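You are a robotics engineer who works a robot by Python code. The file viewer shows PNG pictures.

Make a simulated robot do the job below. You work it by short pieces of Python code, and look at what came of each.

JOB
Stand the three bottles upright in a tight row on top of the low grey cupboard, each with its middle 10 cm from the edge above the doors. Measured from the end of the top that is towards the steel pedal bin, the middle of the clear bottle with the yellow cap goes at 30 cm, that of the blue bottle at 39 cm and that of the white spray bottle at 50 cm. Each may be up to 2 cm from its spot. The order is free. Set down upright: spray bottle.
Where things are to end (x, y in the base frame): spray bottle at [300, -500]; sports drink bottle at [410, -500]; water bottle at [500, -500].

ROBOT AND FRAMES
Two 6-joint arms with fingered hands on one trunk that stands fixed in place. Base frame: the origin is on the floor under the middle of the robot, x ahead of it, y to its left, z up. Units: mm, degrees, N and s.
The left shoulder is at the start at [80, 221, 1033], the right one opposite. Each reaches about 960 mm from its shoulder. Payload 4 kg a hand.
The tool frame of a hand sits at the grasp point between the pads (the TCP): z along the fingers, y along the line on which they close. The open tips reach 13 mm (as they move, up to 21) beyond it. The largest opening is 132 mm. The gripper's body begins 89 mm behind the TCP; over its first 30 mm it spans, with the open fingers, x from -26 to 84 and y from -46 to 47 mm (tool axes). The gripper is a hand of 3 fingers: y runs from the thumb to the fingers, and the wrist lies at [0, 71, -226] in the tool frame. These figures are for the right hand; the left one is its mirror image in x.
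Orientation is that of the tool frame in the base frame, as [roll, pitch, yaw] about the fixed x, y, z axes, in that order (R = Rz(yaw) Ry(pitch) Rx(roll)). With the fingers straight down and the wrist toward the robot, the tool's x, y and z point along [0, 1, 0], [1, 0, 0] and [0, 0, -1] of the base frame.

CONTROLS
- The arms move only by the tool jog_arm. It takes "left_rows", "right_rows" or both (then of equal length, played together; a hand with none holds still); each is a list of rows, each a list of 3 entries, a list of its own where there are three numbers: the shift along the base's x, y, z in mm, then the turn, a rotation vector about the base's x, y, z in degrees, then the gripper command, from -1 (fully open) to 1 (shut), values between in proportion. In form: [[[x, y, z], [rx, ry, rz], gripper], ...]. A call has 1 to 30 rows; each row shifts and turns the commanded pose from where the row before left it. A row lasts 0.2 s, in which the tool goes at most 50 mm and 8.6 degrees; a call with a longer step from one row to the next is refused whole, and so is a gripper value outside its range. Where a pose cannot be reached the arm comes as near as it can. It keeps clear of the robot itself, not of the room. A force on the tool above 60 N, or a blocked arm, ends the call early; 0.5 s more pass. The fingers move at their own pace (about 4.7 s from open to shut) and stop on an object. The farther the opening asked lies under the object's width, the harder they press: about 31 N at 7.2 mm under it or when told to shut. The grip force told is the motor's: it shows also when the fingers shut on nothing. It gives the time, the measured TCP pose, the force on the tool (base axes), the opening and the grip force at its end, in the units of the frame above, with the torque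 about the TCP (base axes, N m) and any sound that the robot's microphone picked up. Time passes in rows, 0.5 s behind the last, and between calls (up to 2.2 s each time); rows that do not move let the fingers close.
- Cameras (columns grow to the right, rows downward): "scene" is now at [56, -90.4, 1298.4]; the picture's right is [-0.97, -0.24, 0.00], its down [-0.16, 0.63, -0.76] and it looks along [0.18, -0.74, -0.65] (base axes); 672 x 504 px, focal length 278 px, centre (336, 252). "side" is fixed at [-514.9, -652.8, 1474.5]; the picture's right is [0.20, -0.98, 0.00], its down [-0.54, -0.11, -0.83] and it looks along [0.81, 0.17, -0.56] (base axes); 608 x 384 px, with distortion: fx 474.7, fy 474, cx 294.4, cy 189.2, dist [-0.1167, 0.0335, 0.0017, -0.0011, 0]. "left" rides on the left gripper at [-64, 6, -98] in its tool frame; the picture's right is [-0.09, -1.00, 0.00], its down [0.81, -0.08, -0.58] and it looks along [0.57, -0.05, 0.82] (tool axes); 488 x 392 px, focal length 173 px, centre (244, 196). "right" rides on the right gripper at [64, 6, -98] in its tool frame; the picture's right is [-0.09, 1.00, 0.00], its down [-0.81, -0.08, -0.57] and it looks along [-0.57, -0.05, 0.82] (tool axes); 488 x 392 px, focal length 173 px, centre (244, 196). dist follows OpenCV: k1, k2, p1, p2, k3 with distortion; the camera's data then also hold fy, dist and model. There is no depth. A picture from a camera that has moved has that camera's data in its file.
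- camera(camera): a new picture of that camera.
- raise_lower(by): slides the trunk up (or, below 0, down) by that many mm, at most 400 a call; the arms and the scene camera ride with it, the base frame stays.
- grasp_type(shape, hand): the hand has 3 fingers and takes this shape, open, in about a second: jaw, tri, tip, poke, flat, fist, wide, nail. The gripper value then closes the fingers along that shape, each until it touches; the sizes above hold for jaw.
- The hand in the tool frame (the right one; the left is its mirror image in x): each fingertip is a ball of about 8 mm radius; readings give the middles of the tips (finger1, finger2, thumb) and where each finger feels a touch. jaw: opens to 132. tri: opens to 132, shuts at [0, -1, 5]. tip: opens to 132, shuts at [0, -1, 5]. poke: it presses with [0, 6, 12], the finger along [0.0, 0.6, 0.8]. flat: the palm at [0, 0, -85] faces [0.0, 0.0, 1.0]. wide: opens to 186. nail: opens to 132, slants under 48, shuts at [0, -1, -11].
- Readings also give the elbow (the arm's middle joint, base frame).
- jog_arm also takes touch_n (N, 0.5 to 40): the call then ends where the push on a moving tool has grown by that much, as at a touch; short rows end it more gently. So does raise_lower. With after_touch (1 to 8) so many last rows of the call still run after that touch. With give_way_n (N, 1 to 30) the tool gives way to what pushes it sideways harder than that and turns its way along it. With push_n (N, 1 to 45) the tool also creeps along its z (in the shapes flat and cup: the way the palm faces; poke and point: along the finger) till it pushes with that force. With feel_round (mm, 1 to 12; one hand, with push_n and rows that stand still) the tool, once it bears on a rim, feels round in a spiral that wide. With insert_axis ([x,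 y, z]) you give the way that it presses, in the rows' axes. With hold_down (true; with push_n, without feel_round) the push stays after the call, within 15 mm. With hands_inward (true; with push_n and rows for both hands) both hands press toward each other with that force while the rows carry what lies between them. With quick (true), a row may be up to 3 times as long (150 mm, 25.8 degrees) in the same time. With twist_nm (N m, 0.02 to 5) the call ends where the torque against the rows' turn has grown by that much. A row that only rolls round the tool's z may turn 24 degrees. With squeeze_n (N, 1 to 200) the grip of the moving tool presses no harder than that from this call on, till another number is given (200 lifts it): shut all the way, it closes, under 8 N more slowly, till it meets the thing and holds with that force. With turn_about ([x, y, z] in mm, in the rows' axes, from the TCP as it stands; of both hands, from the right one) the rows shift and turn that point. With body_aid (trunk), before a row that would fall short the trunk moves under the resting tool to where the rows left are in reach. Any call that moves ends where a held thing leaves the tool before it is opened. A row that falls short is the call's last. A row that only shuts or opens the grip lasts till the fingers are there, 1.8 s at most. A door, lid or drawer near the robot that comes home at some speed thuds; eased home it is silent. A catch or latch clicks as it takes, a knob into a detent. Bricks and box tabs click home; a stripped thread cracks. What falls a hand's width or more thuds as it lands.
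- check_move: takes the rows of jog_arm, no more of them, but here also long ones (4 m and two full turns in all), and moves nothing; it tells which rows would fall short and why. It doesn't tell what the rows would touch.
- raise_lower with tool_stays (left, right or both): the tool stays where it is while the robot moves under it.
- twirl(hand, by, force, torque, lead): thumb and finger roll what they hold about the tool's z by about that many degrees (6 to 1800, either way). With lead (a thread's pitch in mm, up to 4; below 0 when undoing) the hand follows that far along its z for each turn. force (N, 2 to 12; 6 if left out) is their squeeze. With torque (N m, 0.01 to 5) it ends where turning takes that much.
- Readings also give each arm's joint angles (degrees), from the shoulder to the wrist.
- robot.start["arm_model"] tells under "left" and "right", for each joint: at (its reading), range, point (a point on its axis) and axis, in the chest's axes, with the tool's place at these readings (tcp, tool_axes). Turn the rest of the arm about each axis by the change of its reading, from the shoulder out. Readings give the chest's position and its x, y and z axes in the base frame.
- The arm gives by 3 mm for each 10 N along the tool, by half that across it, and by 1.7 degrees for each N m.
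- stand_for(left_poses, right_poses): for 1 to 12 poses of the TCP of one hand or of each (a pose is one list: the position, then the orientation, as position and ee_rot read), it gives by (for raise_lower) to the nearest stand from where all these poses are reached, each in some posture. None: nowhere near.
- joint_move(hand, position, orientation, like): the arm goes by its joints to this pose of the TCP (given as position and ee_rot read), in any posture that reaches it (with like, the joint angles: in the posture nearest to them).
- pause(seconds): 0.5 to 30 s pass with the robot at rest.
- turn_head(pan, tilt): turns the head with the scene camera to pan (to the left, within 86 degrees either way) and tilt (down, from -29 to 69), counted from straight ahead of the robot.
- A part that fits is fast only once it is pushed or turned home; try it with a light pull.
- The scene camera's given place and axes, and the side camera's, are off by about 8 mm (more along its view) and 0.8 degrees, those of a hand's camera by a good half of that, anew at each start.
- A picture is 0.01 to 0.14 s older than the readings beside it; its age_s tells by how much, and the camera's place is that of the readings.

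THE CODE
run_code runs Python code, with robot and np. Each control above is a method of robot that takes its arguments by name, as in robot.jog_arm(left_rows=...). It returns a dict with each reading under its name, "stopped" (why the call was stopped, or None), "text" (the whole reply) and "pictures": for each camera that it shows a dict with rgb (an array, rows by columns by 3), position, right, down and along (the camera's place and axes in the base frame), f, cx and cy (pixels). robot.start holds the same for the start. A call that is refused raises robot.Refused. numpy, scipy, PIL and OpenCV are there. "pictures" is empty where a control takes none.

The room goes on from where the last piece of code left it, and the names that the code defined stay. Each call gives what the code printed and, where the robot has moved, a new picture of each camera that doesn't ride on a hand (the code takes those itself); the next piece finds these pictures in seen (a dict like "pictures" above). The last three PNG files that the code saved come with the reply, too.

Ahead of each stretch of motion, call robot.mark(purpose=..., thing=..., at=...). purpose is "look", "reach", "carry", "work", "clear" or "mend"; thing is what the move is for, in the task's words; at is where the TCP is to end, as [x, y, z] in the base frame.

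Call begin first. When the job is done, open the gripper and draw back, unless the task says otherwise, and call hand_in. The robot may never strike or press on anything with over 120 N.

Request:
begin()

```text
The code runs in /workdir/runs/start0.
t: 0.0
left_position: [728.6, 220.4, 501.7]
left_ee_rot: [151.4, 0.0, 89.9]
left_ft_force: [0.2, -1.2, 0.9]
left_torque: [0.01, -0.05, -0.01]
left_opening: 131.7
left_grip_force: 0.1
left_shape: jaw
left_fingertips: [[-11.6, 74.1, 5.7], [12.3, 74.6, 4.7], [0.1, -74.9, 3.5]]
left_joint angles: [0.0, 37.0, 0.0, 56.0, 0.0, -104.3, -0.1]
left_elbow: [337.4, 227.0, 755.9]
right_position: [218.9, -260.3, 1162.2]
right_ee_rot: [-180.0, 0.0, 90.0]
right_ft_force: [0.1, -0.2, -0.2]
right_torque: [0.01, -0.03, 0.01]
right_opening: 131.8
right_grip_force: 0.0
right_shape: jaw
right_fingertips: [[12.1, 74.1, 4.8], [-11.9, 73.7, 4.4], [0.2, -75.7, 4.2]]
right_joint angles: [10.8, 92.4, 0.0, 122.3, 7.1, 105.8, -6.3]
right_elbow: [443.9, -292.1, 1089.2]
trunk travel left (down, up): [-285.0, 555.0]
chest position: [3.3, -0.1, 1032.4]
chest axes: [[1.0, -0.0002, -0.0032], [0.0002, 1.0, 0.0003], [0.0032, -0.0003, 1.0]]
head pan, tilt: [-76.3, 40.4]
at 0 s; pictures: scene, side
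```

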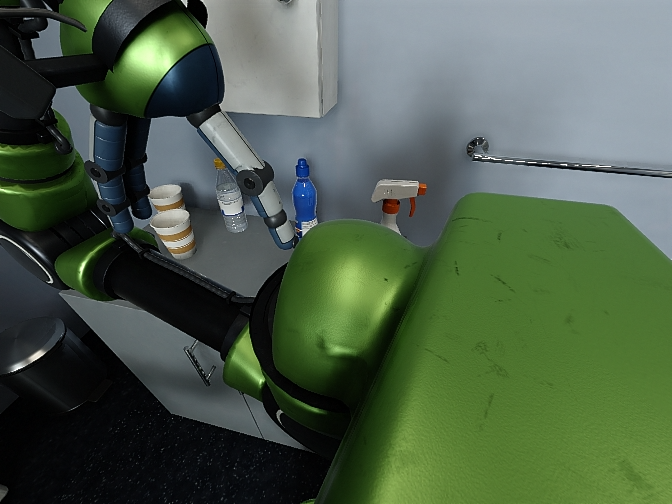

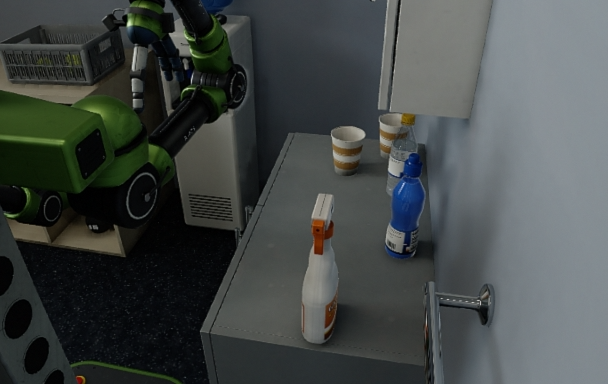

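```python
from PIL import Image
import json
print(robot.start.keys())
for k,v in robot.start['pictures'].items():
    print(k,{a:b for a,b in v.items() if a!='rgb'})
print(json.dumps(robot.start['arm_model'],default=lambda o:np.asarray(o).tolist()))
P0=robot.start['pictures']
r=robot.camera(camera='right'); PR0=r['pictures']['right']
print({a:b for a,b in PR0.items() if a!='rgb'})
def save(p,name,s=2,box=None):
    im=Image.fromarray(p['rgb'] if isinstance(p,dict) else p)
    if box: im=im.crop(box)
    im=im.resize((int(im.width*s),int(im.height*s)),Image.LANCZOS); im.save(name)
save(P0['scene'],'a.png',2);save(P0['side'],'b.png',2.5);save(PR0,'c.png',2.5)
```

```text
dict_keys(['stopped', 'text', 't', 'left_position', 'left_ee_rot', 'left_ft_force', 'left_torque', 'left_opening', 'left_grip_force', 'left_shape', 'left_fingertips', 'left_joint angles', 'left_elbow', 'right_position', 'right_ee_rot', 'right_ft_force', 'right_torque', 'right_opening', 'right_grip_force', 'right_shape', 'right_fingertips', 'right_joint angles', 'right_elbow', 'trunk travel left (down, up)', 'chest position', 'chest axes', 'head pan, tilt', 'pictures', 'arm_model'])
scene {'position': array([  56. ,  -90.4, 1298.4]), 'right': array([-0.9717, -0.2361,  0.0031]), 'down': array([-0.1556,  0.6306, -0.7604]), 'along': array([ 0.1776, -0.7394, -0.6495]), 'f': 277.6, 'cx': 336.0, 'cy': 252.0, 'age_s': 0.03}
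right {'position': array([ 225.4, -195.3, 1260.2]), 'right': array([ 0.9957, -0.0927, -0.0017]), 'down': array([-0.0748, -0.8147,  0.5752]), 'along': array([-0.0547, -0.5725, -0.8181]), 'f': 172.8, 'cx': 244.0, 'cy': 196.0, 'age_s': 0.052}
left {'position': array([686.5, 156.1, 590.5]), 'right': array([-0.8743, -0.0917, -0.4766]), 'down': array([-0.3409,  0.815 ,  0.4686]), 'along': array([ 0.3454,  0.5722, -0.7439]), 'f': 172.8, 'cx': 244.0, 'cy': 196.0, 'age_s': 0.046}
side {'position': array([-514.9, -652.8, 1474.5]), 'right': array([ 0.2024, -0.9793,  0.    ]), 'down': array([-0.5439, -0.1124, -0.8316]), 'along': array([ 0.8144,  0.1683, -0.5554]), 'f': 474.7, 'cx': 294.4, 'cy': 189.2, 'fy': 474.0, 'dist': array([-0.1167,  0.0335,  0.0017, -0.0011,  0.    ]), 'model': 'radial', 'age_s': 0.044}
{"left": {"at": [0.0, 37.05, 0.0, 56.0, -0.01, -104.27, -0.06], "range": [[-107.0, 107.0], [-66.0, 124.0], [0.0, 0.0], [2.0, 147.0], [-164.0, 164.0], [-115.0, 115.0], [-172.0, 172.0]], "point": [[76.3, 221.1, 103.9], [76.7, 221.1, 0.3], [144.7, 221.1, -89.2], [333.8, 221.0, -275.3], [445.2, 221.0, -307.0], [677.4, 221.0, -293.9], [664.0, 221.0, -362.6]], "axis": [[-0.0032, 0.0003, 1.0], [-0.0001, -1.0, 0.0003], [0.0, 0.0, 0.0], [-0.0001, -1.0, 0.0003], [-0.9984, 0.0, -0.0563], [0.0, -1.0, 0.0001], [0.1916, 0.0001, 0.9815]], "slides": [false, false, false, false, false, false, false], "tcp": [724.7, 220.9, -525.6], "tool_axes": [[0.0011, 1.0, -0.0003], [0.875, -0.0008, 0.4841], [0.4841, -0.0008, -0.875]]}, "right": {"at": [10.77, 92.44, 0.0, 122.31, 7.14, 105.76, -6.35], "range": [[-107.0, 107.0], [-66.0, 124.0], [0.0, 0.0], [2.0, 147.0], [-164.0, 164.0], [-115.0, 115.0], [-172.0, 172.0]], "point": [[76.3, -220.5, 104.1], [76.7, -220.5, 0.4], [187.1, -241.5, 5.6], [443.0, -290.2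, 55.5], [412.0, -284.4, 167.0], [281.1, -259.6, 357.6], [236.4, -259.6, 303.8]], "axis": [[0.0032, -0.0003, -1.0], [-0.1869, -0.9824, -0.0003], [0.0, 0.0, 0.0], [-0.1869, -0.9824, -0.0003], [-0.5625, 0.1067, 0.8198], [-0.0853, -0.9938, 0.0709], [-0.6387, 0.0, -0.7695]], "slides": [false, false, false, false, false, false, false], "tcp": [211.6, -259.6, 131.7], "tool_axes": [[0.0003, 1.0, -0.0003], [1.0, -0.0003, 0.0053], [0.0053, -0.0003, -1.0]]}}
{'position': array([ 225.4, -195.3, 1260.2]), 'right': array([ 0.9957, -0.0927, -0.0017]), 'down': array([-0.0748, -0.8147,  0.5752]), 'along': array([-0.0547, -0.5725, -0.8181]), 'f': 172.8, 'cx': 244.0, 'cy': 196.0, 'age_s': 0.052}
at 0 s; pictures: a.png, b.png, c.png
```

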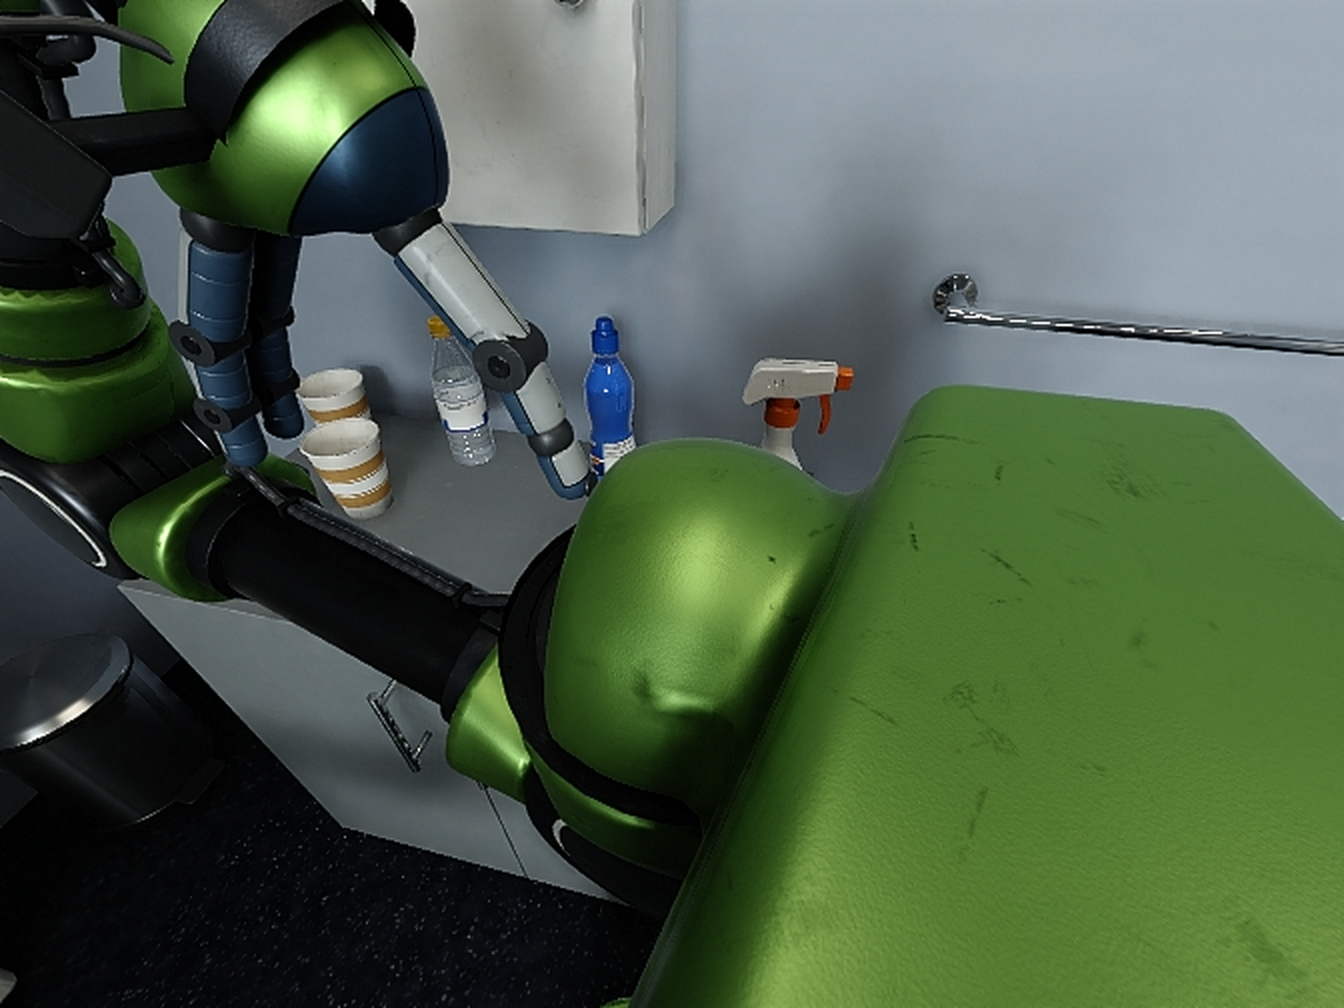

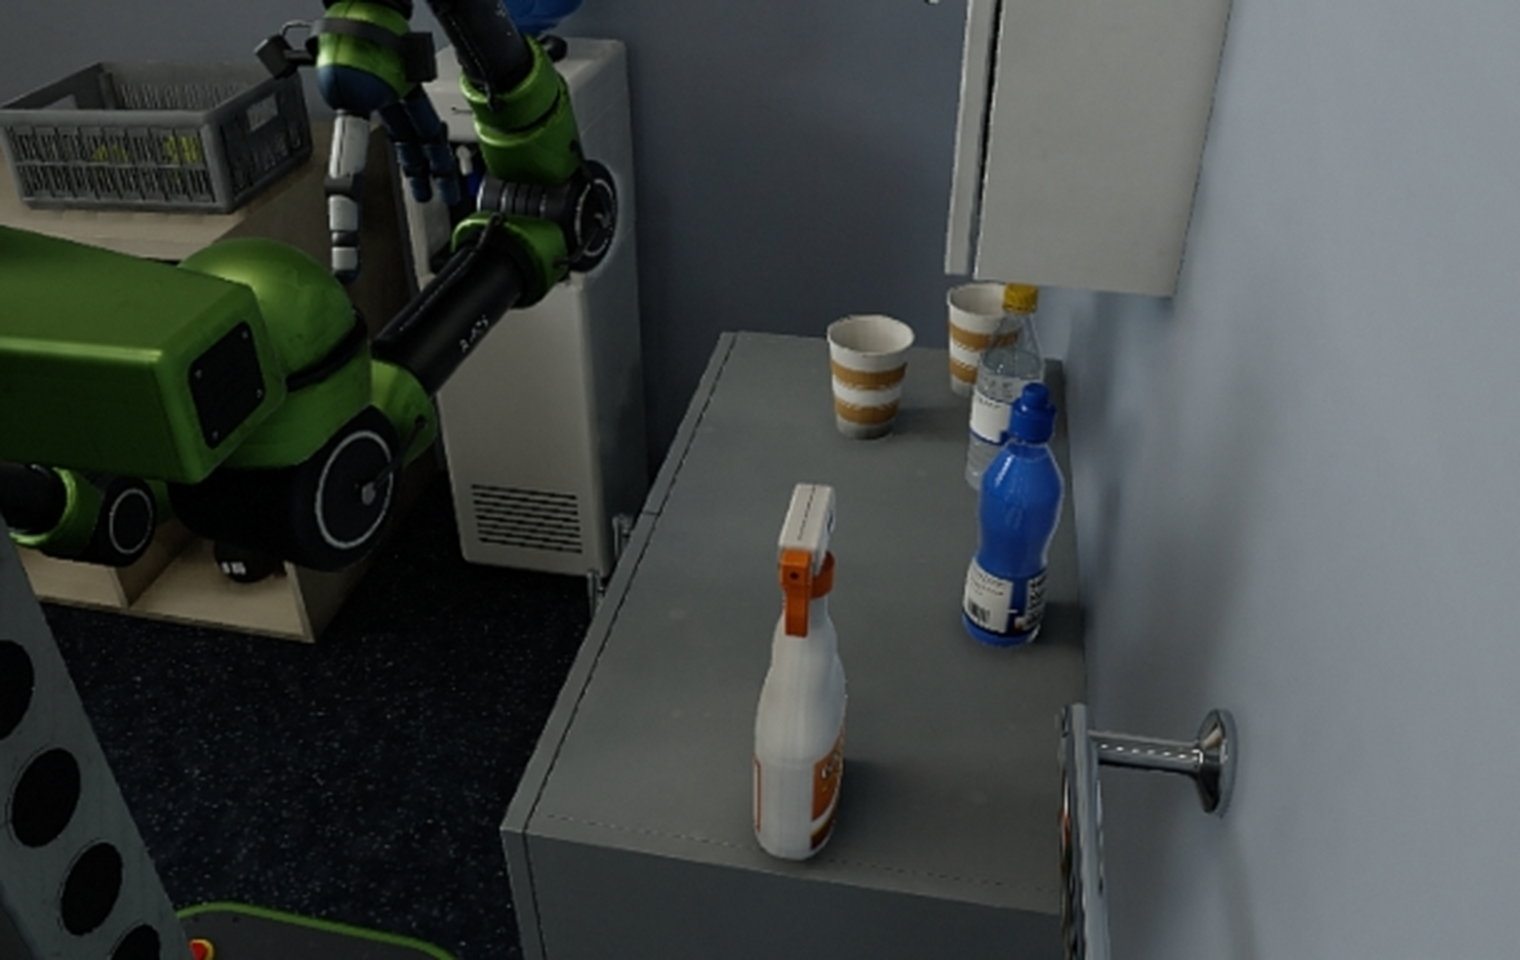

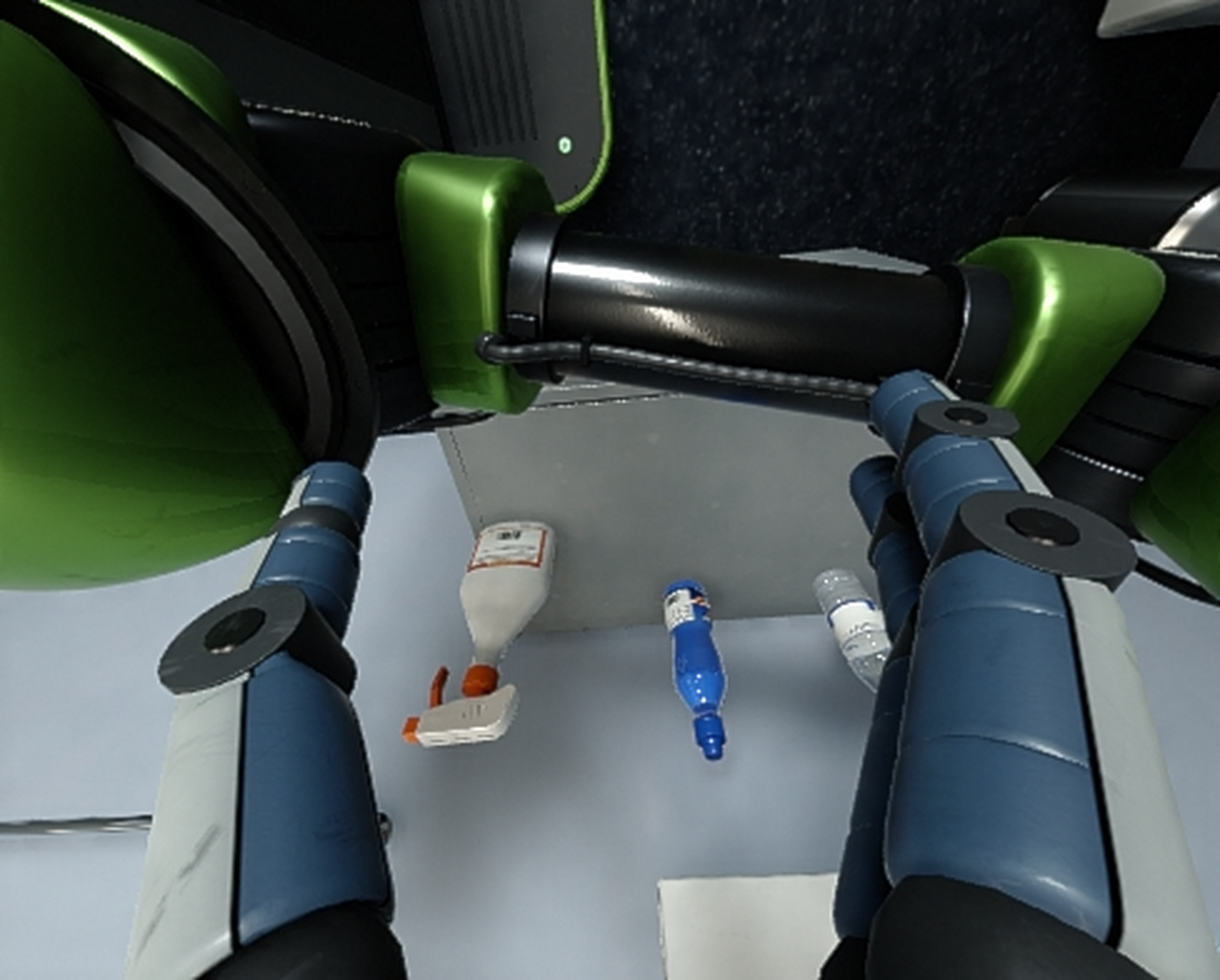

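```python
import cv2
from scipy.spatial.transform import Rotation as Rot
from PIL import ImageDraw
def ray(p,u,v):
    if 'dist' in p:
        K=np.array([[p['f'],0,p['cx']],[0,p['fy'],p['cy']],[0,0,1]])
        x,y=cv2.undistortPoints(np.array([[[u,v]]],float),K,np.array(p['dist'])).ravel()
    else: x=(u-p['cx'])/p['f']; y=(v-p['cy'])/p['f']
    d=np.array(p['along'])+x*np.array(p['right'])+y*np.array(p['down'])
    return np.array(p['position'],float),d/np.linalg.norm(d)
def proj(p,X):
    d=np.array(X,float)-p['position']
    c=np.array([d@p['right'],d@p['down'],d@p['along']])
    if 'dist' in p:
        K=np.array([[p['f'],0,p['cx']],[0,p['fy'],p['cy']],[0,0,1]])
        return cv2.projectPoints(c.reshape(1,3),np.zeros(3),np.zeros(3),K,np.array(p['dist']))[0].ravel()
    return np.array([p['cx']+p['f']*c[0]/c[2],p['cy']+p['f']*c[1]/c[2]])
def tri(obs):
    A=np.zeros((3,3));b=np.zeros(3);rs=[]
    for p,u,v in obs:
        o,d=ray(p,u,v);M=np.eye(3)-np.outer(d,d);A+=M;b+=M@o;rs.append((o,M))
    X=np.linalg.solve(A,b)
    return X.round(1),[round(float(np.linalg.norm(M@(X-o))),1) for o,M in rs]
def onp(p,u,v,val,ax=2):
    o,d=ray(p,u,v);return (o+d*(val-o[ax])/d[ax]).round(1)
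def zoom(p,name,box,s=6,step=10,pts=None):
    im=Image.fromarray(p['rgb']).crop(box);im=im.resize((im.width*s,im.height*s),Image.BICUBIC)
    d=ImageDraw.Draw(im)
    for u in range((box[0]//step+1)*step,box[2],step):
        X=(u-box[0]+.5)*s; d.line([X,0,X,8],fill='yellow'); d.text((X-8,10),str(u),fill='yellow')
        for v in range((box[1]//step+1)*step,box[3],step):
            Y=(v-box[1]+.5)*s; d.ellipse([X-1,Y-1,X+1,Y+1],fill='yellow')
    for v in range((box[1]//step+1)*step,box[3],step):
        Y=(v-box[1]+.5)*s; d.text((2,Y-5),str(v),fill='yellow')
    if pts is not None:
        for X3 in pts:
            u,v=proj(p,X3);X=(u-box[0]+.5)*s;Y=(v-box[1]+.5)*s
            d.ellipse([X-2,Y-2,X+2,Y+2],fill='red')
    im.save(name)
S0=P0['scene'];D0=P0['side']
zoom(S0,'a.png',(140,140,440,270),5)
zoom(D0,'b.png',(190,90,450,380),4)
zoom(PR0,'c.png',(150,140,370,320),6)
```

```text
at 0 s; pictures: a.png, b.png, c.png
```

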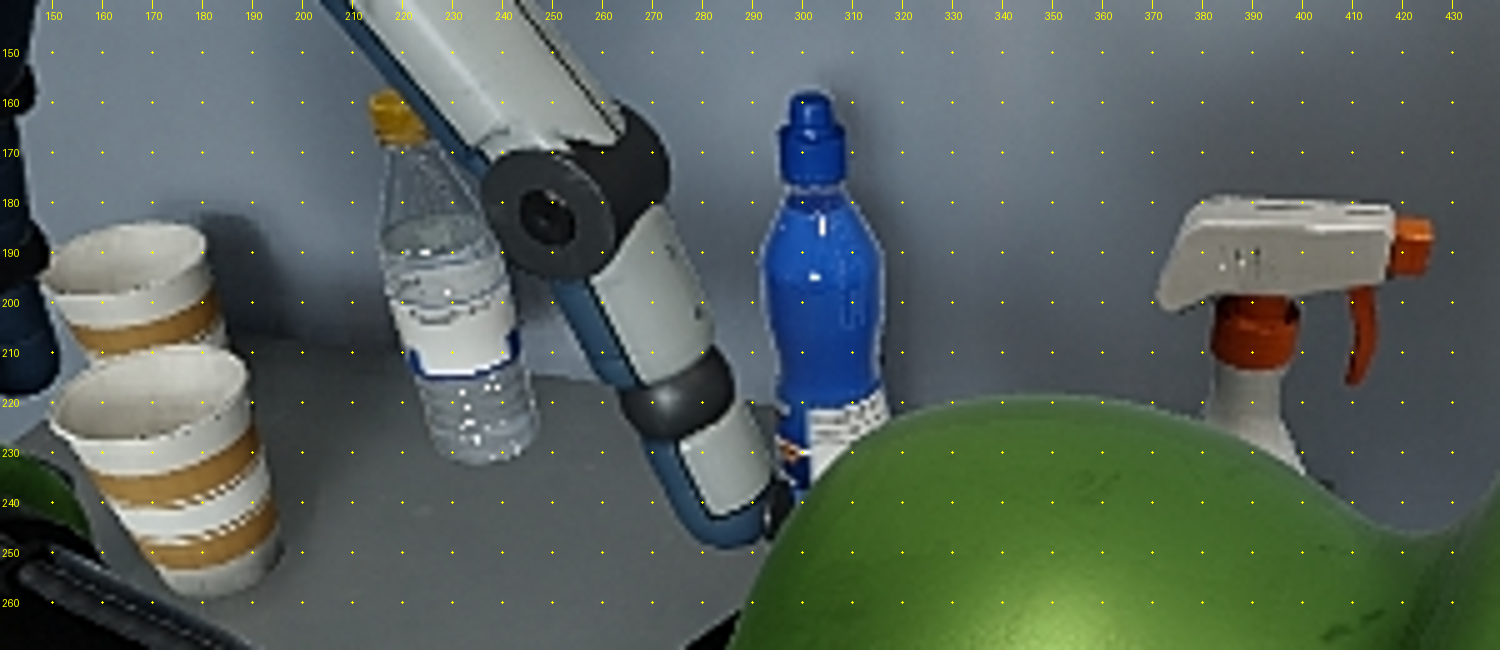

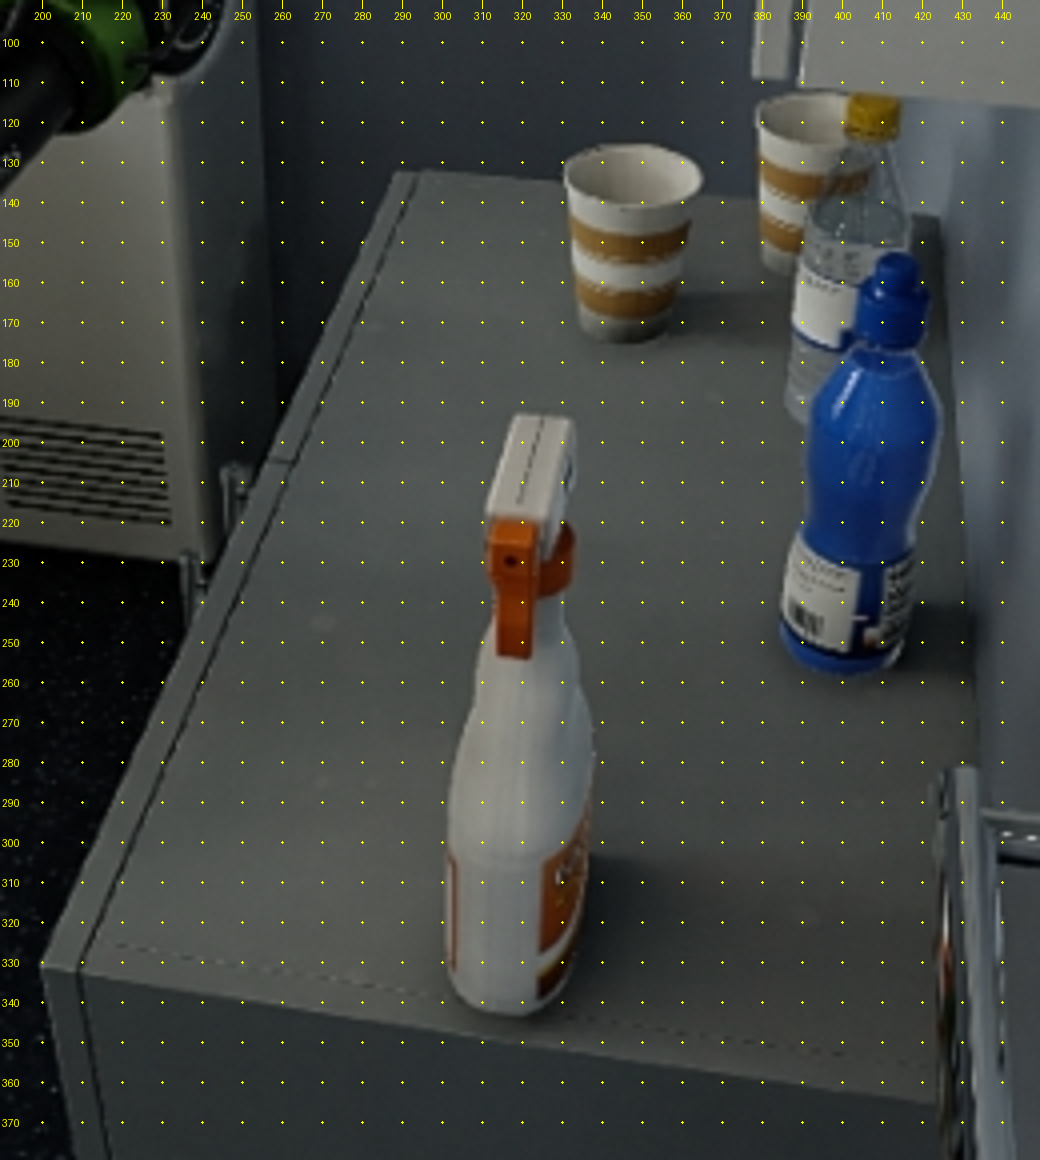

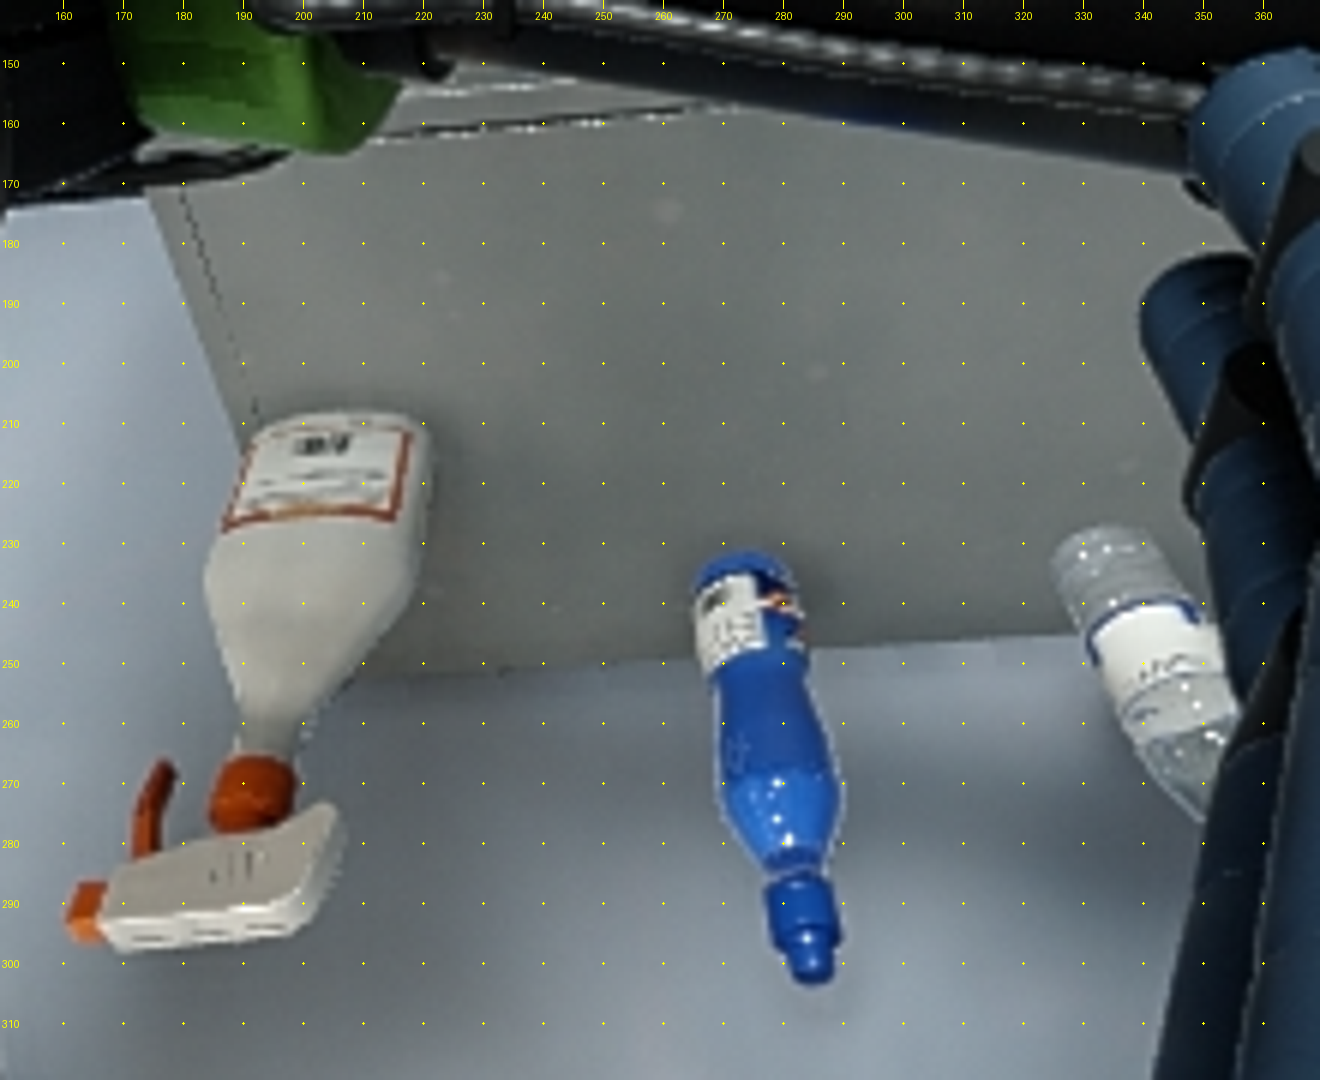

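```python
F={
'bluetop':[(S0,301.5,159.5),(D0,413.5,155),(PR0,285,301)],
'yellowcap':[(S0,219,160),(D0,408,115)],
'nozzle':[(S0,425,189),(D0,317,229.5),(PR0,161.5,291.5)],
'collar':[(S0,390.5,206),(D0,323.5,229),(PR0,191.5,271.5)],
'trigtip':[(S0,410,216),(D0,318,253),(PR0,177,266.5)],
'cup1rim':[(S0,169.5,218),(D0,347.7,133.5)],
'cup2rim':[(S0,164.5,191.5),(D0,393.5,119)],
'farcorner':[(S0,59,293),(D0,288,132.3)],
'doorgap':[(D0,255.5,204.5)],
'spot':[(D0,270.5,244.5),(PR0,261,174.5)],
'cabcorner':[(S0,320,117.5),(D0,377.5,109)],
'cabcornerback':[(S0,337.5,102),(D0,469.5,118)],
'waterbase':[(S0,236.5,225),(PR0,333.5,233)],
'bluebase':[(D0,400,247),(PR0,273,236.5)],
}
for k,o in F.items():
    if len(o)>1: print(k,tri(o))
for z in (650,680,700):
    print(z,[onp(D0,*q,z) for q in [(200,331),(209,332.5),(288,132.3),(294.5,132.5),(424,143.5),(423,365),(255.5,204.5)]])
```

```text
bluetop (array([ 292.1, -716. , 1032.8]), [3.9, 0.8, 3.4])
yellowcap (array([ 521.3, -708.1, 1010. ]), [1.9, 1.9])
nozzle (array([   3. , -578.3, 1059.8]), [4.4, 1.7, 4.9])
collar (array([  60.5, -579.6, 1014.6]), [3.9, 0.8, 3.9])
trigtip (array([  19.9, -577.7,  999.6]), [4.5, 0.9, 4.3])
cup1rim (array([ 603.5, -564.4,  906.8]), [0.4, 0.4])
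cup2rim (array([ 711.6, -680.2,  908.7]), [2.2, 2.2])
farcorner (array([ 797.2, -361.1,  793.7]), [0.3, 0.3])
spot (array([ 251.8, -442.3,  800.3]), [1.3, 1.3])
cabcorner (array([ 221.6, -641.2, 1149.7]), [1.6, 1.6])
cabcornerback (array([ 223.4, -791.5, 1146.8]), [3.3, 3.3])
waterbase (array([ 504.9, -689.3,  821.9]), [4.6, 4.6])
bluebase (array([ 290.1, -717.7,  804.5]), [2.4, 2.4])
650 [array([ 106.9, -314.3,  650. ]), array([ 107.2, -334.9,  650. ]), array([1073.3, -299.6,  650. ]), array([1076.7, -324.3,  650. ]), array([1090.5, -811.1,  650. ]), array([ 113.9, -791.3,  650. ]), array([ 590. , -305.9,  650. ])]
680 [array([  84.2, -326.6,  680. ]), array([  84.6, -346.5,  680. ]), array([1015.5, -312.5,  680. ]), array([1018.8, -336.3,  680. ]), array([1032. , -805.4,  680. ]), array([  91. , -786.2,  680. ]), array([ 549.8, -318.5,  680. ])]
700 [array([  69.2, -334.8,  700. ]), array([  69.5, -354.2,  700. ]), array([ 977. , -321.1,  700. ]), array([ 980.2, -344.2,  700. ]), array([ 993.1, -801.5,  700. ]), array([  75.8, -782.9,  700. ]), array([ 523., -327.,  700.])]
at 0 s; pictures: none, as the robot has not moved
```

```python
for z in (790,800,):
    print(z,[onp(D0,*q,z) for q in [(200,331),(209,332.5),(288,132.3),(294.5,132.5),(424,143.5),(423,365),(255.5,204.5)]])
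    print([onp(PR0,*q,z) for q in [(212,162.5),(272,157),(225,155),(245,153),(174,172),(189,213),(210,253),(328,245)]])
    print([onp(S0,*q,z) for q in [(59,293),(130,307.5),(190,207),(255,215.5)]])
print('spray base',[onp(PR0,*q,800) for q in [(192,211),(205,208),(220,210)]],[onp(D0,*q,800) for q in [(302,332),(316,343),(331,335)]])
print('blue base',[onp(PR0,*q,800) for q in [(265,237),(273,231.3),(281,236)]],[onp(D0,*q,800) for q in [(384.5,246),(400,258),(416,250)]])
print('water base',[onp(PR0,*q,800) for q in [(325,233),(333,227),(342,231)]],[onp(S0,*q,800) for q in [(226,227),(236,232.5),(247,224)]])
```

```text
790 [array([   1.3, -371.8,  790. ]), array([   1.6, -388.9,  790. ]), array([ 803.6, -359.6,  790. ]), array([ 806.4, -380.1,  790. ]), array([ 817.9, -784.3,  790. ]), array([   7.2, -767.8,  790. ]), array([ 402.4, -364.8,  790. ])]
[array([ 111.8, -396.4,  790. ]), array([ 286.7, -395.5,  790. ]), array([ 153.3, -377.1,  790. ]), array([ 210.6, -376.4,  790. ]), array([  -9.2, -416.3,  790. ]), array([  -8.8, -580.3,  790. ]), array([  19.3, -811.5,  790. ]), array([ 518. , -803.7,  790. ])]
[array([ 803.2, -363.4,  790. ]), array([ 604.7, -367.5,  790. ]), array([ 743.5, -781.4,  790. ]), array([ 500.8, -786.3,  790. ])]
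800 [array([  -6.3, -375.9,  800. ]), array([  -6. , -392.8,  800. ]), array([ 784.4, -363.9,  800. ]), array([ 787.1, -384.1,  800. ]), array([ 798.4, -782.3,  800. ]), array([-5.000e-01, -7.661e+02,  8.000e+02]), array([ 389., -369.,  800.])]
[array([ 114.2, -392.1,  800. ]), array([ 285.4, -391.2,  800. ]), array([ 154.8, -373.2,  800. ]), array([ 210.9, -372.6,  800. ]), array([  -4.2, -411.6,  800. ]), array([  -3.8, -572.1,  800. ]), array([  23.7, -798.4,  800. ]), array([ 511.8, -790.8,  800. ])]
[array([ 788.5, -358. ,  800. ]), array([ 593.9, -362.1,  800. ]), array([ 730. , -767.8,  800. ]), array([ 492.1, -772.6,  800. ])]
spray base [array([   9.1, -564.2,  800. ]), array([  57. , -555.1,  800. ]), array([ 106.6, -568.6,  800. ])] [array([  29.5, -554.2,  800. ]), array([  10.7, -582.6,  800. ]), array([  33.1, -605.6,  800. ])]
blue base [array([ 258.2, -719.8,  800. ]), array([ 289.2, -690.7,  800. ]), array([ 320.2, -719.7,  800. ])] [array([ 295.4, -686. ,  800. ]), array([ 262.5, -720.4,  800. ]), array([ 295.3, -754.2,  800. ])]
water base [array([ 487.3, -718.1,  800. ]), array([ 511.3, -688. ,  800. ]), array([ 549.5, -712.8,  800. ])] [array([ 549.6, -691.8,  800. ]), array([ 505.5, -673.5,  800. ]), array([ 494.5, -722.1,  800. ])]
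at 0 s; pictures: none, as the robot has not moved
```

```python
from scipy.optimize import least_squares
AM=robot.start['arm_model']['right']
q_at=np.array(AM['at']);PT=np.array(AM['point']);AX=np.array(AM['axis']);RG=np.array(AM['range'])
T0=np.array(AM['tcp']);R0=np.array(AM['tool_axes']).T
IDX=[0,1,3,4,5,6]
def fk(q,cz):
    R=np.eye(3);t=np.zeros(3);pts=[]
    for i in range(7):
        pts.append(R@PT[i]+t)
        if i==2: continue
        Ri=Rot.from_rotvec(AX[i]/np.linalg.norm(AX[i])*np.radians(q[i]-q_at[i])).as_matrix()
        t=t+R@(PT[i]-Ri@PT[i]);R=R@Ri
    c=np.array([4.5,0,cz])
    return R@T0+t+c,R@R0,np.array(pts)+c
def ik(p,Rt,cz,q0):
    def f(x):
        q=np.zeros(7);q[IDX]=x;a,R,_=fk(q,cz)
        return np.r_[a-p,300*Rot.from_matrix(R@Rt.T).as_rotvec()]
    s=least_squares(f,np.clip(np.array(q0,float)[IDX],RG[IDX,0]+.01,RG[IDX,1]-.01),bounds=(RG[IDX,0],RG[IDX,1]))
    q=np.zeros(7);q[IDX]=s.x;return q,np.linalg.norm(s.fun)
def side(psi,tilt):
    a,t=np.radians(psi),np.radians(tilt)
    z=np.array([np.cos(a)*np.cos(t),np.sin(a)*np.cos(t),-np.sin(t)]);y=np.array([np.sin(a),-np.cos(a),0])
    return np.c_[np.cross(y,z),y,z]
def allik(p,Rt,cz):
    out=[]
    for q4 in (-120,-40,40,120):
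        for q5 in (-60,60):
            for q6 in (-120,0,120):
                q,e=ik(np.array(p,float),Rt,cz,[45,10,0,70,q4,q5,q6])
                if e<1 and not any(np.abs(q-o).max()<2 for o in out): out.append(q)
    return out
np.set_printoptions(suppress=True,precision=1,linewidth=170)
poses={'wg':((521,-710,905),-55,10),'wp':((500,-500,905),-50,10),'bg':((291,-718,905),-88,10),'bp':((410,-500,905),-40,10),'sg':((58,-580,905),-180,10),'sp':((300,-500,905),-90,10),'sgh':((58,-580,1048),-180,50),'sph':((300,-500,1048),-180,50),'sph2':((300,-500,1048),-90,50)}
for cz in (1260,1430):
    print('cz',cz)
    for k,(p,a,t) in poses.items():
        for q in allik(p,side(a,t),cz):
            pts=fk(q,cz)[2];print(k,q,'elbow',pts[3],'wrist',pts[5])
print(onp(D0,124,256,0),onp(D0,240,230,0),onp(D0,186,223,0))
save(P0['left'],'a.png',2)
```

```text
cz 1260
wg [  53.9    8.     0.    96.5 -117.3   45.  -143.9] elbow [ 135.3 -293.3  894.5] wrist [ 335.7 -568.5  944.1]
wg [ 53.9   8.    0.   96.5  62.7 -44.9  36.1] elbow [ 135.3 -293.3  894.5] wrist [ 335.7 -568.6  944.1]
wp [  35.   -16.5    0.   121.8 -130.7   34.2 -131.1] elbow [  24.7 -180.3  889.9] wrist [ 303.1 -375.2  944.1]
wp [ 35.  -16.5   0.  121.8  49.2 -34.1  48.9] elbow [  24.8 -180.3  889.9] wrist [ 303.1 -375.3  944.1]
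bg [  64.8  -10.7    0.   116.9 -143.2   29.4 -119.1] elbow [  68.7 -191.5  884.8] wrist [ 212.6 -498.5  944.1]
bg [ 64.8 -10.7   0.  116.8  36.7 -29.4  60.9] elbow [  68.7 -191.6  884.8] wrist [ 212.6 -498.5  944.2]
bp [  59.5  -24.4    0.   127.5 -105.9   63.1 -154.5] elbow [  21.2 -116.8  903. ] wrist [ 194.4 -411.3  944.1]
bp [ 59.5 -24.4   0.  127.5  74.  -63.1  25.5] elbow [  21.2 -116.9  903. ] wrist [ 194.4 -411.4  944.1]
sg [ 55.6  -4.1   0.  110.4 -81.1 -86.4 169.3] elbow [  88.7 -229.9  883.7] wrist [ 280.2 -509.4  944.1]
sg [ 55.5  -4.1   0.  110.4  98.9  86.5 -10.7] elbow [  88.7 -229.8  883.7] wrist [ 280.1 -509.3  944.1]
sp [ 21.3 -35.4   0.  133.5 -61.3 -32.4 157.5] elbow [ -91.1 -153.1  932. ] wrist [ 229.4 -277.8  944.1]
sp [ 21.2 -35.4   0.  133.6 118.7  32.5 -22.5] elbow [ -91.2 -153.2  932.1] wrist [ 229.3 -277.9  944.1]
sgh [  67.1   18.2    0.   140.4  -50.2 -113.5  147.6] elbow [ 141.7 -361.6  916.1] wrist [ 203.  -509.4 1220.8]
sgh [ 67.1  18.1   0.  140.4 129.7 113.5 -32.5] elbow [ 141.7 -361.5  916.1] wrist [ 203.  -509.3 1220.7]
cz 1430
wg [ 54.   11.2   0.   63.5 -83.6  39.3 171.8] elbow [ 147.1 -309.8 1070.2] wrist [ 335.7 -568.5  944.1]
wg [ 54.   11.2   0.   63.5  96.4 -39.2  -8.2] elbow [ 147.2 -309.8 1070.2] wrist [ 335.7 -568.6  944.1]
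wp [ 35.  -14.2   0.   91.1 -80.3  25.6 172. ] elbow [  37.1 -188.9 1057.4] wrist [ 303.1 -375.1  943.5]
wp [ 35.  -14.2   0.   91.2  99.2 -25.6  -7.5] elbow [  37.  -188.8 1057.4] wrist [ 303.1 -375.3  944.1]
bg [ 64.9  -8.7   0.   86.4 -76.6  17.7 169.8] elbow [  74.2 -203.2 1053.9] wrist [ 212.6 -498.4  944.1]
bg [ 64.9  -8.7   0.   86.4 103.4 -17.7 -10.1] elbow [  74.2 -203.2 1053.9] wrist [ 212.6 -498.5  944.1]
bp [ 59.6 -21.2   0.   96.5  89.6 -59.1  -6. ] elbow [  31.6 -134.2 1066.9] wrist [ 194.4 -411.4  944.1]
sg [  55.6   -2.1    0.    79.7  -83.9  -82.5 -162. ] elbow [  95.9 -240.4 1054.3] wrist [ 280.2 -509.4  944.1]
sg [55.6 -2.2  0.  79.7 96.1 82.5 18. ] elbow [  95.9 -240.3 1054.3] wrist [ 280.1 -509.3  944.1]
sp [  21.3  -30.1    0.   101.9 -107.2  -29.4 -149.9] elbow [ -62.5 -164.1 1086.6] wrist [ 229.4 -277.8  944.1]
sp [ 21.3 -30.1   0.  101.9  72.8  29.5  30. ] elbow [ -62.6 -164.2 1086.6] wrist [ 229.3 -277.9  944.1]
sgh [ 67.2  -4.    0.  129.3 135.2  90.6  -7.6] elbow [  87.  -231.7 1053.7] wrist [ 203.  -509.3 1220.7]
sph [  29.9   11.     0.   111.1  -61.4 -113.8 -166.3] elbow [ 177.  -275.  1069.9] wrist [ 445.  -429.4 1220.8]
sph [ 29.9  11.    0.  111.1 118.6 113.8  13.7] elbow [ 176.9 -274.9 1069.9] wrist [ 445.  -429.3 1220.7]
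sph2 [ 42.3 -22.7   0.  145.    4.1 -68.5 123. ] elbow [   1.  -146.6 1069.6] wrist [ 229.3 -355.  1220.8]
[934.7 460.9   0. ] [1235.2  -15.5    0. ] [1232.9  270.6    0. ]
at 0 s; pictures: a.png
```

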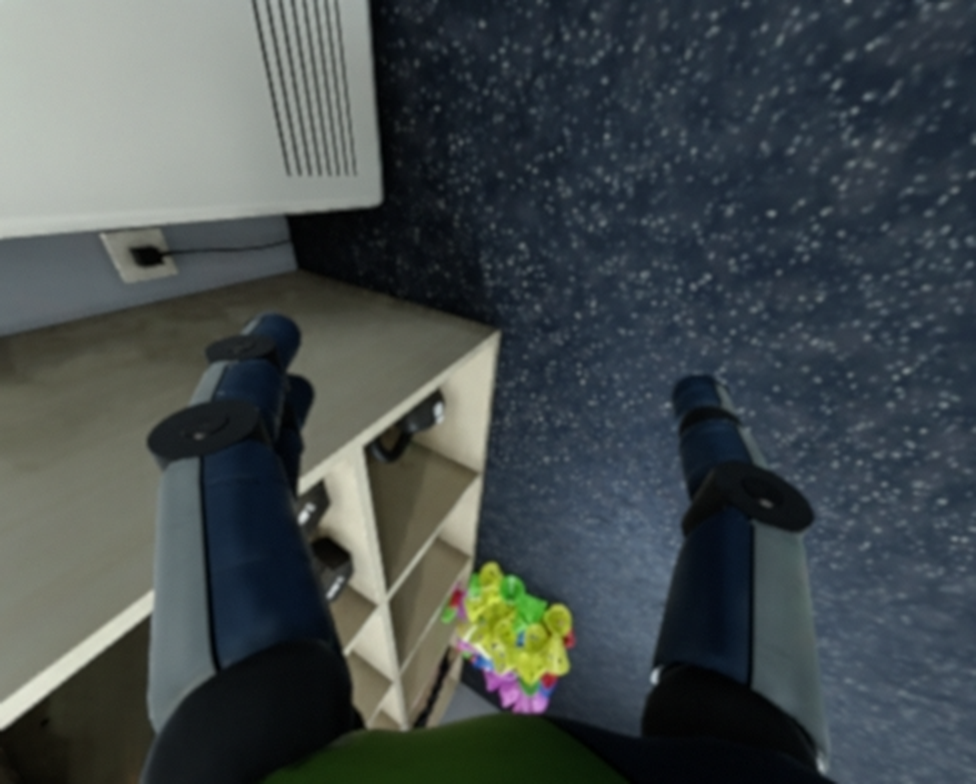

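```python
def boxd(P,lo,hi):
    d=np.maximum(np.maximum(np.array(lo)-P,P-np.array(hi)),0);return np.linalg.norm(d,axis=1)
def cyld(P,c,r,z0,z1):
    a=np.maximum(np.linalg.norm(P[:,:2]-np.array(c),axis=1)-r,0);b=np.maximum(np.maximum(z0-P[:,2],P[:,2]-z1),0);return np.hypot(a,b)
OB={'cupboard':lambda P:boxd(P,(0,-800,0),(800,-372,800)),'cabinet':lambda P:boxd(P,(215,-800,1145),(800,-610,1800)),'wall':lambda P:P[:,1]+790,
'cup1':lambda P:cyld(P,(603,-564),46,800,910),'cup2':lambda P:cyld(P,(711,-680),46,800,910),
'water':lambda P:cyld(P,(521,-710),33,800,1012),'blue':lambda P:cyld(P,(291,-718),34,800,1035),
'spray':lambda P:boxd(P,(0,-610,800),(108,-550,1075)),'rail':lambda P:boxd(P,(-600,-800,1020),(10,-715,1090))}
def spheres(q,cz,op=132):
    p,R,pts=fk(q,cz);h=op/2+8
    L=[([12,h,5],10),([-12,h,5],10),([0,-h,4],10),([12,h*.85+12,-35],14),([-12,h*.85+12,-35],14),([0,-h*.85-12,-35],14),([0,40,-80],24),([0,-40,-80],18),([0,0,-125],47),([64,6,-100],24),([0,25,-172],45)]
    P=[p+R@np.array(a,float) for a,r in L];rr=[r for a,r in L]
    for s in np.linspace(0,1,7): P.append(pts[3]*(1-s)+pts[5]*s);rr.append(60)
    return np.array(P),np.array(rr)
def clear(q,cz,op=132,skip=()):
    P,rr=spheres(q,cz,op);o={}
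    for k,f in OB.items():
        if k in skip: continue
        d=f(P)-rr;o[k]=(int(d.min()),int(d.argmin()))
    return sorted(o.items(),key=lambda kv:kv[1][0])[:3]
cz=1272
Rw=side(-55,12);pw=np.array([521,-710,905.])
pre=pw-Rw[:,2]*190+[0,0,30]
qp,e=ik(pre,Rw,cz,[45,-8,0,112,55,-38,42]);print(pre,qp,e)
a0=fk(q_at,cz)[0]
for s in np.linspace(0,1,11):
    q=q_at*(1-s)+qp*s;p=fk(q,cz)[0];u=(pre-a0)/np.linalg.norm(pre-a0)
    print(p,round(np.linalg.norm(np.cross(p-a0,u))),clear(q,cz))
print(robot.check_move(right_rows=[[[100,-50,0],[0,0,0],-1]]))
```

```text
[ 414.4 -557.8  974.5] [ 53.  -17.6   0.  133.9  51.7 -51.8  52.2] 4.962192640033798e-13
[ 216.1 -259.6 1403.7] 0 [('cabinet', (259, 11)), ('spray', (426, 2)), ('cup1', (436, 11))]
[ 176.9 -290.9 1408.2] 50 [('cabinet', (232, 11)), ('cup1', (364, 11)), ('water', (379, 11))]
[ 156.3 -324.3 1438.2] 94 [('cabinet', (208, 11)), ('cup1', (302, 11)), ('cupboard', (324, 11))]
[ 165.  -364.1 1477.4] 136 [('cabinet', (190, 17)), ('cupboard', (255, 11)), ('cup1', (261, 11))]
[ 204.  -413.7 1505.9] 185 [('cabinet', (156, 17)), ('cupboard', (193, 11)), ('spray', (248, 11))]
[ 265.1 -472.4 1505. ] 235 [('cabinet', (102, 1)), ('cupboard', (138, 11)), ('spray', (213, 11))]
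[ 333.7 -533.7 1462.5] 268 [('cabinet', (40, 1)), ('cupboard', (97, 11)), ('spray', (191, 12))]
[ 393.2 -586.  1375.8] 268 [('cabinet', (-10, 1)), ('cupboard', (76, 11)), ('wall', (165, 1))]
[ 429.9 -614.9 1253.2] 222 [('cabinet', (-14, 4)), ('cupboard', (85, 11)), ('wall', (131, 1))]
[ 436.7 -607.8 1112. ] 130 [('cabinet', (11, 0)), ('blue', (89, 1)), ('cupboard', (111, 12))]
[ 414.4 -557.8  974.5] 0 [('blue', (86, 0)), ('cup1', (98, 2)), ('spray', (120, 17))]
{'stopped': None, 'text': 'right hand would fall short: row 1 (row 1: joint 5 at its end (1 is at the shoulder); short by 58.0 mm and 0.0 degrees; no clear posture reaches the last pose from here; it does with the tool turned by [0.0, 30.0, 0.0] degrees about the base axes; with body_aid the robot looks for a place from which the rows are in reach)\nright fingertips at the last pose, as now bent (base frame): [[392.0, -298.0, 1158.0], [392.0, -322.0, 1158.0], [243.0, -310.0, 1159.0]]', 'right hand would fall short': 'row 1 (row 1: joint 5 at its end (1 is at the shoulder); short by 58.0 mm and 0.0 degrees; no clear posture reaches the last pose from here; it does with the tool turned by [0.0, 30.0, 0.0] degrees about the base axes; with body_aid the robot looks for a place from which the rows are in reach)', 'right fingertips at the last pose, as now bent (base frame)': [[392.0, -298.0, 1158.0], [392.0, -322.0, 1158.0], [243.0, -310.0, 1159.0]], 'pictures': {}}
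at 0 s; pictures: scene, side
```

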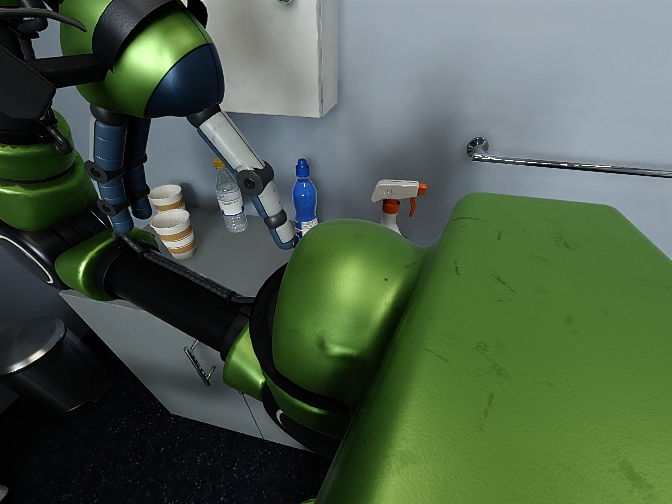

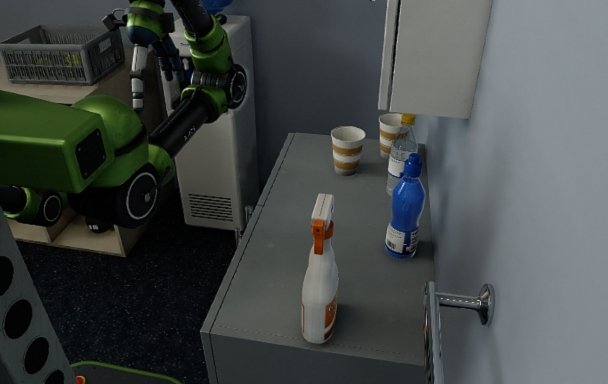

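```python
def optpath(qa,qb,cz,N=10,marg=None,op=132,skip=(),wj=2.0):
    marg=marg or {}
    def unpack(x):
        Q=np.zeros((N+1,7));Q[0]=qa;Q[-1]=qb;Q[1:-1][:,IDX]=x.reshape(N-1,6);return Q
    cache={}
    def ev(q):
        k=q.tobytes()
        if k not in cache:
            p,R,_=fk(q,cz);P,rr=spheres(q,cz,op)
            pen=[3*max(0,marg.get(n,50)-(f(P)-rr).min()) for n,f in OB.items() if n not in skip]
            cache[k]=(p,R,pen)
        return cache[k]
    def f(x):
        Q=unpack(x);E=[ev(q) for q in Q];r=[]
        for i in range(N):
            r+=list(E[i+1][0]-E[i][0])+list((120*(E[i+1][1]-E[i][1])).ravel())+list(wj*(Q[i+1]-Q[i]))+E[i][2]
        return np.array(r)
    x0=np.array([(qa*(1-s)+qb*s)[IDX] for s in np.linspace(0,1,N+1)[1:-1]]).ravel()
    lo=np.tile(RG[IDX,0]+5,N-1);hi=np.tile(RG[IDX,1]-5,N-1)
    s=least_squares(f,np.clip(x0,lo+.1,hi-.1),bounds=(lo,hi),max_nfev=30)
    return unpack(s.x)
pre=pw-Rw[:,2]*210+[0,0,10]
qp,e=ik(pre,Rw,cz,[45,-8,0,112,55,-38,42]);print(pre,qp,e)
Q=optpath(q_at,qp,cz,N=12,marg={'cabinet':90})
for q in Q: print(q,fk(q,cz)[0],fk(q,cz)[2][3],clear(q,cz))
```

```text
[ 403.2 -541.7  958.7] [ 52.9 -21.8   0.  134.1  54.1 -49.3  48.3] 1.1300582198293172e-11
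[ 10.8  92.4   0.  122.3   7.1 105.8  -6.3] [ 216.1 -259.6 1403.7] [ 447.5 -290.2 1327.5] [('cabinet', (259, 11)), ('spray', (426, 2)), ('cup1', (436, 11))]
[  6.8  78.6   0.  124.   16.6 102.5  -2.2] [ 232.6 -290.7 1369.3] [ 453.8 -264.6 1236.4] [('cabinet', (285, 11)), ('cup1', (375, 11)), ('cupboard', (389, 11))]
[  3.7  64.1   0.  125.8  25.5  98.5   1.9] [ 249.7 -321.5 1335.3] [ 434.9 -243.2 1144. ] [('cabinet', (260, 2)), ('cupboard', (307, 11)), ('cup1', (333, 11))]
[  1.5  49.3   0.  127.7  34.   93.8   6.3] [ 267.2 -352.1 1301.4] [ 390.8 -228.9 1057.6] [('cabinet', (223, 2)), ('cupboard', (234, 11)), ('cup1', (320, 11))]
[  0.4  34.3   0.  129.4  41.8  88.   10.9] [ 285.1 -382.4 1267.2] [ 325.  -222.4  985. ] [('cupboard', (177, 11)), ('cabinet', (192, 2)), ('spray', (288, 1))]
[  0.6  19.6   0.  130.8  48.9  80.7  16.1] [ 303.1 -412.2 1232.5] [ 243.9 -222.2  932.4] [('cupboard', (139, 11)), ('cabinet', (166, 2)), ('spray', (248, 0))]
[  2.3   5.6   0.  131.9  54.7  70.9  21.7] [ 321.  -440.9 1196.6] [ 156.5 -223.6  903.1] [('cupboard', (120, 11)), ('cabinet', (144, 2)), ('spray', (215, 0))]
[  6.3  -7.1   0.  132.8  59.   58.   27.7] [ 338.2 -467.4 1159.3] [  74.1 -219.7  895.5] [('cupboard', (119, 11)), ('cabinet', (126, 2)), ('spray', (192, 0))]
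[ 13.2 -17.3   0.  133.7  61.1  41.2  33.6] [ 354.4 -489.9 1120.5] [   9.3 -203.5  902.8] [('cabinet', (113, 2)), ('cupboard', (137, 11)), ('blue', (172, 1))]
[ 22.7 -24.1   0.  134.5  61.2  21.   38.8] [ 369.2 -507.5 1080.5] [ -26.7 -175.1  914.1] [('cabinet', (107, 2)), ('cupboard', (143, 15)), ('blue', (146, 1))]
[ 33.6 -27.    0.  135.1  59.6  -1.5  42.9] [ 382.8 -520.7 1039.8] [ -31.1 -145.3  920.6] [('cabinet', (123, 0)), ('blue', (125, 0)), ('cupboard', (133, 16))]
[ 44.2 -26.1   0.  135.2  57.  -25.2  45.9] [ 394.5 -531.7  999. ] [ -11.7 -129.3  918.7] [('blue', (108, 0)), ('cupboard', (128, 16)), ('cup1', (138, 2))]
[ 52.9 -21.8   0.  134.1  54.1 -49.3  48.3] [ 403.2 -541.7  958.7] [  19.6 -137.7  909.9] [('blue', (95, 0)), ('cup1', (104, 2)), ('cupboard', (123, 15))]
at 0 s; pictures: none, as the robot has not moved
```

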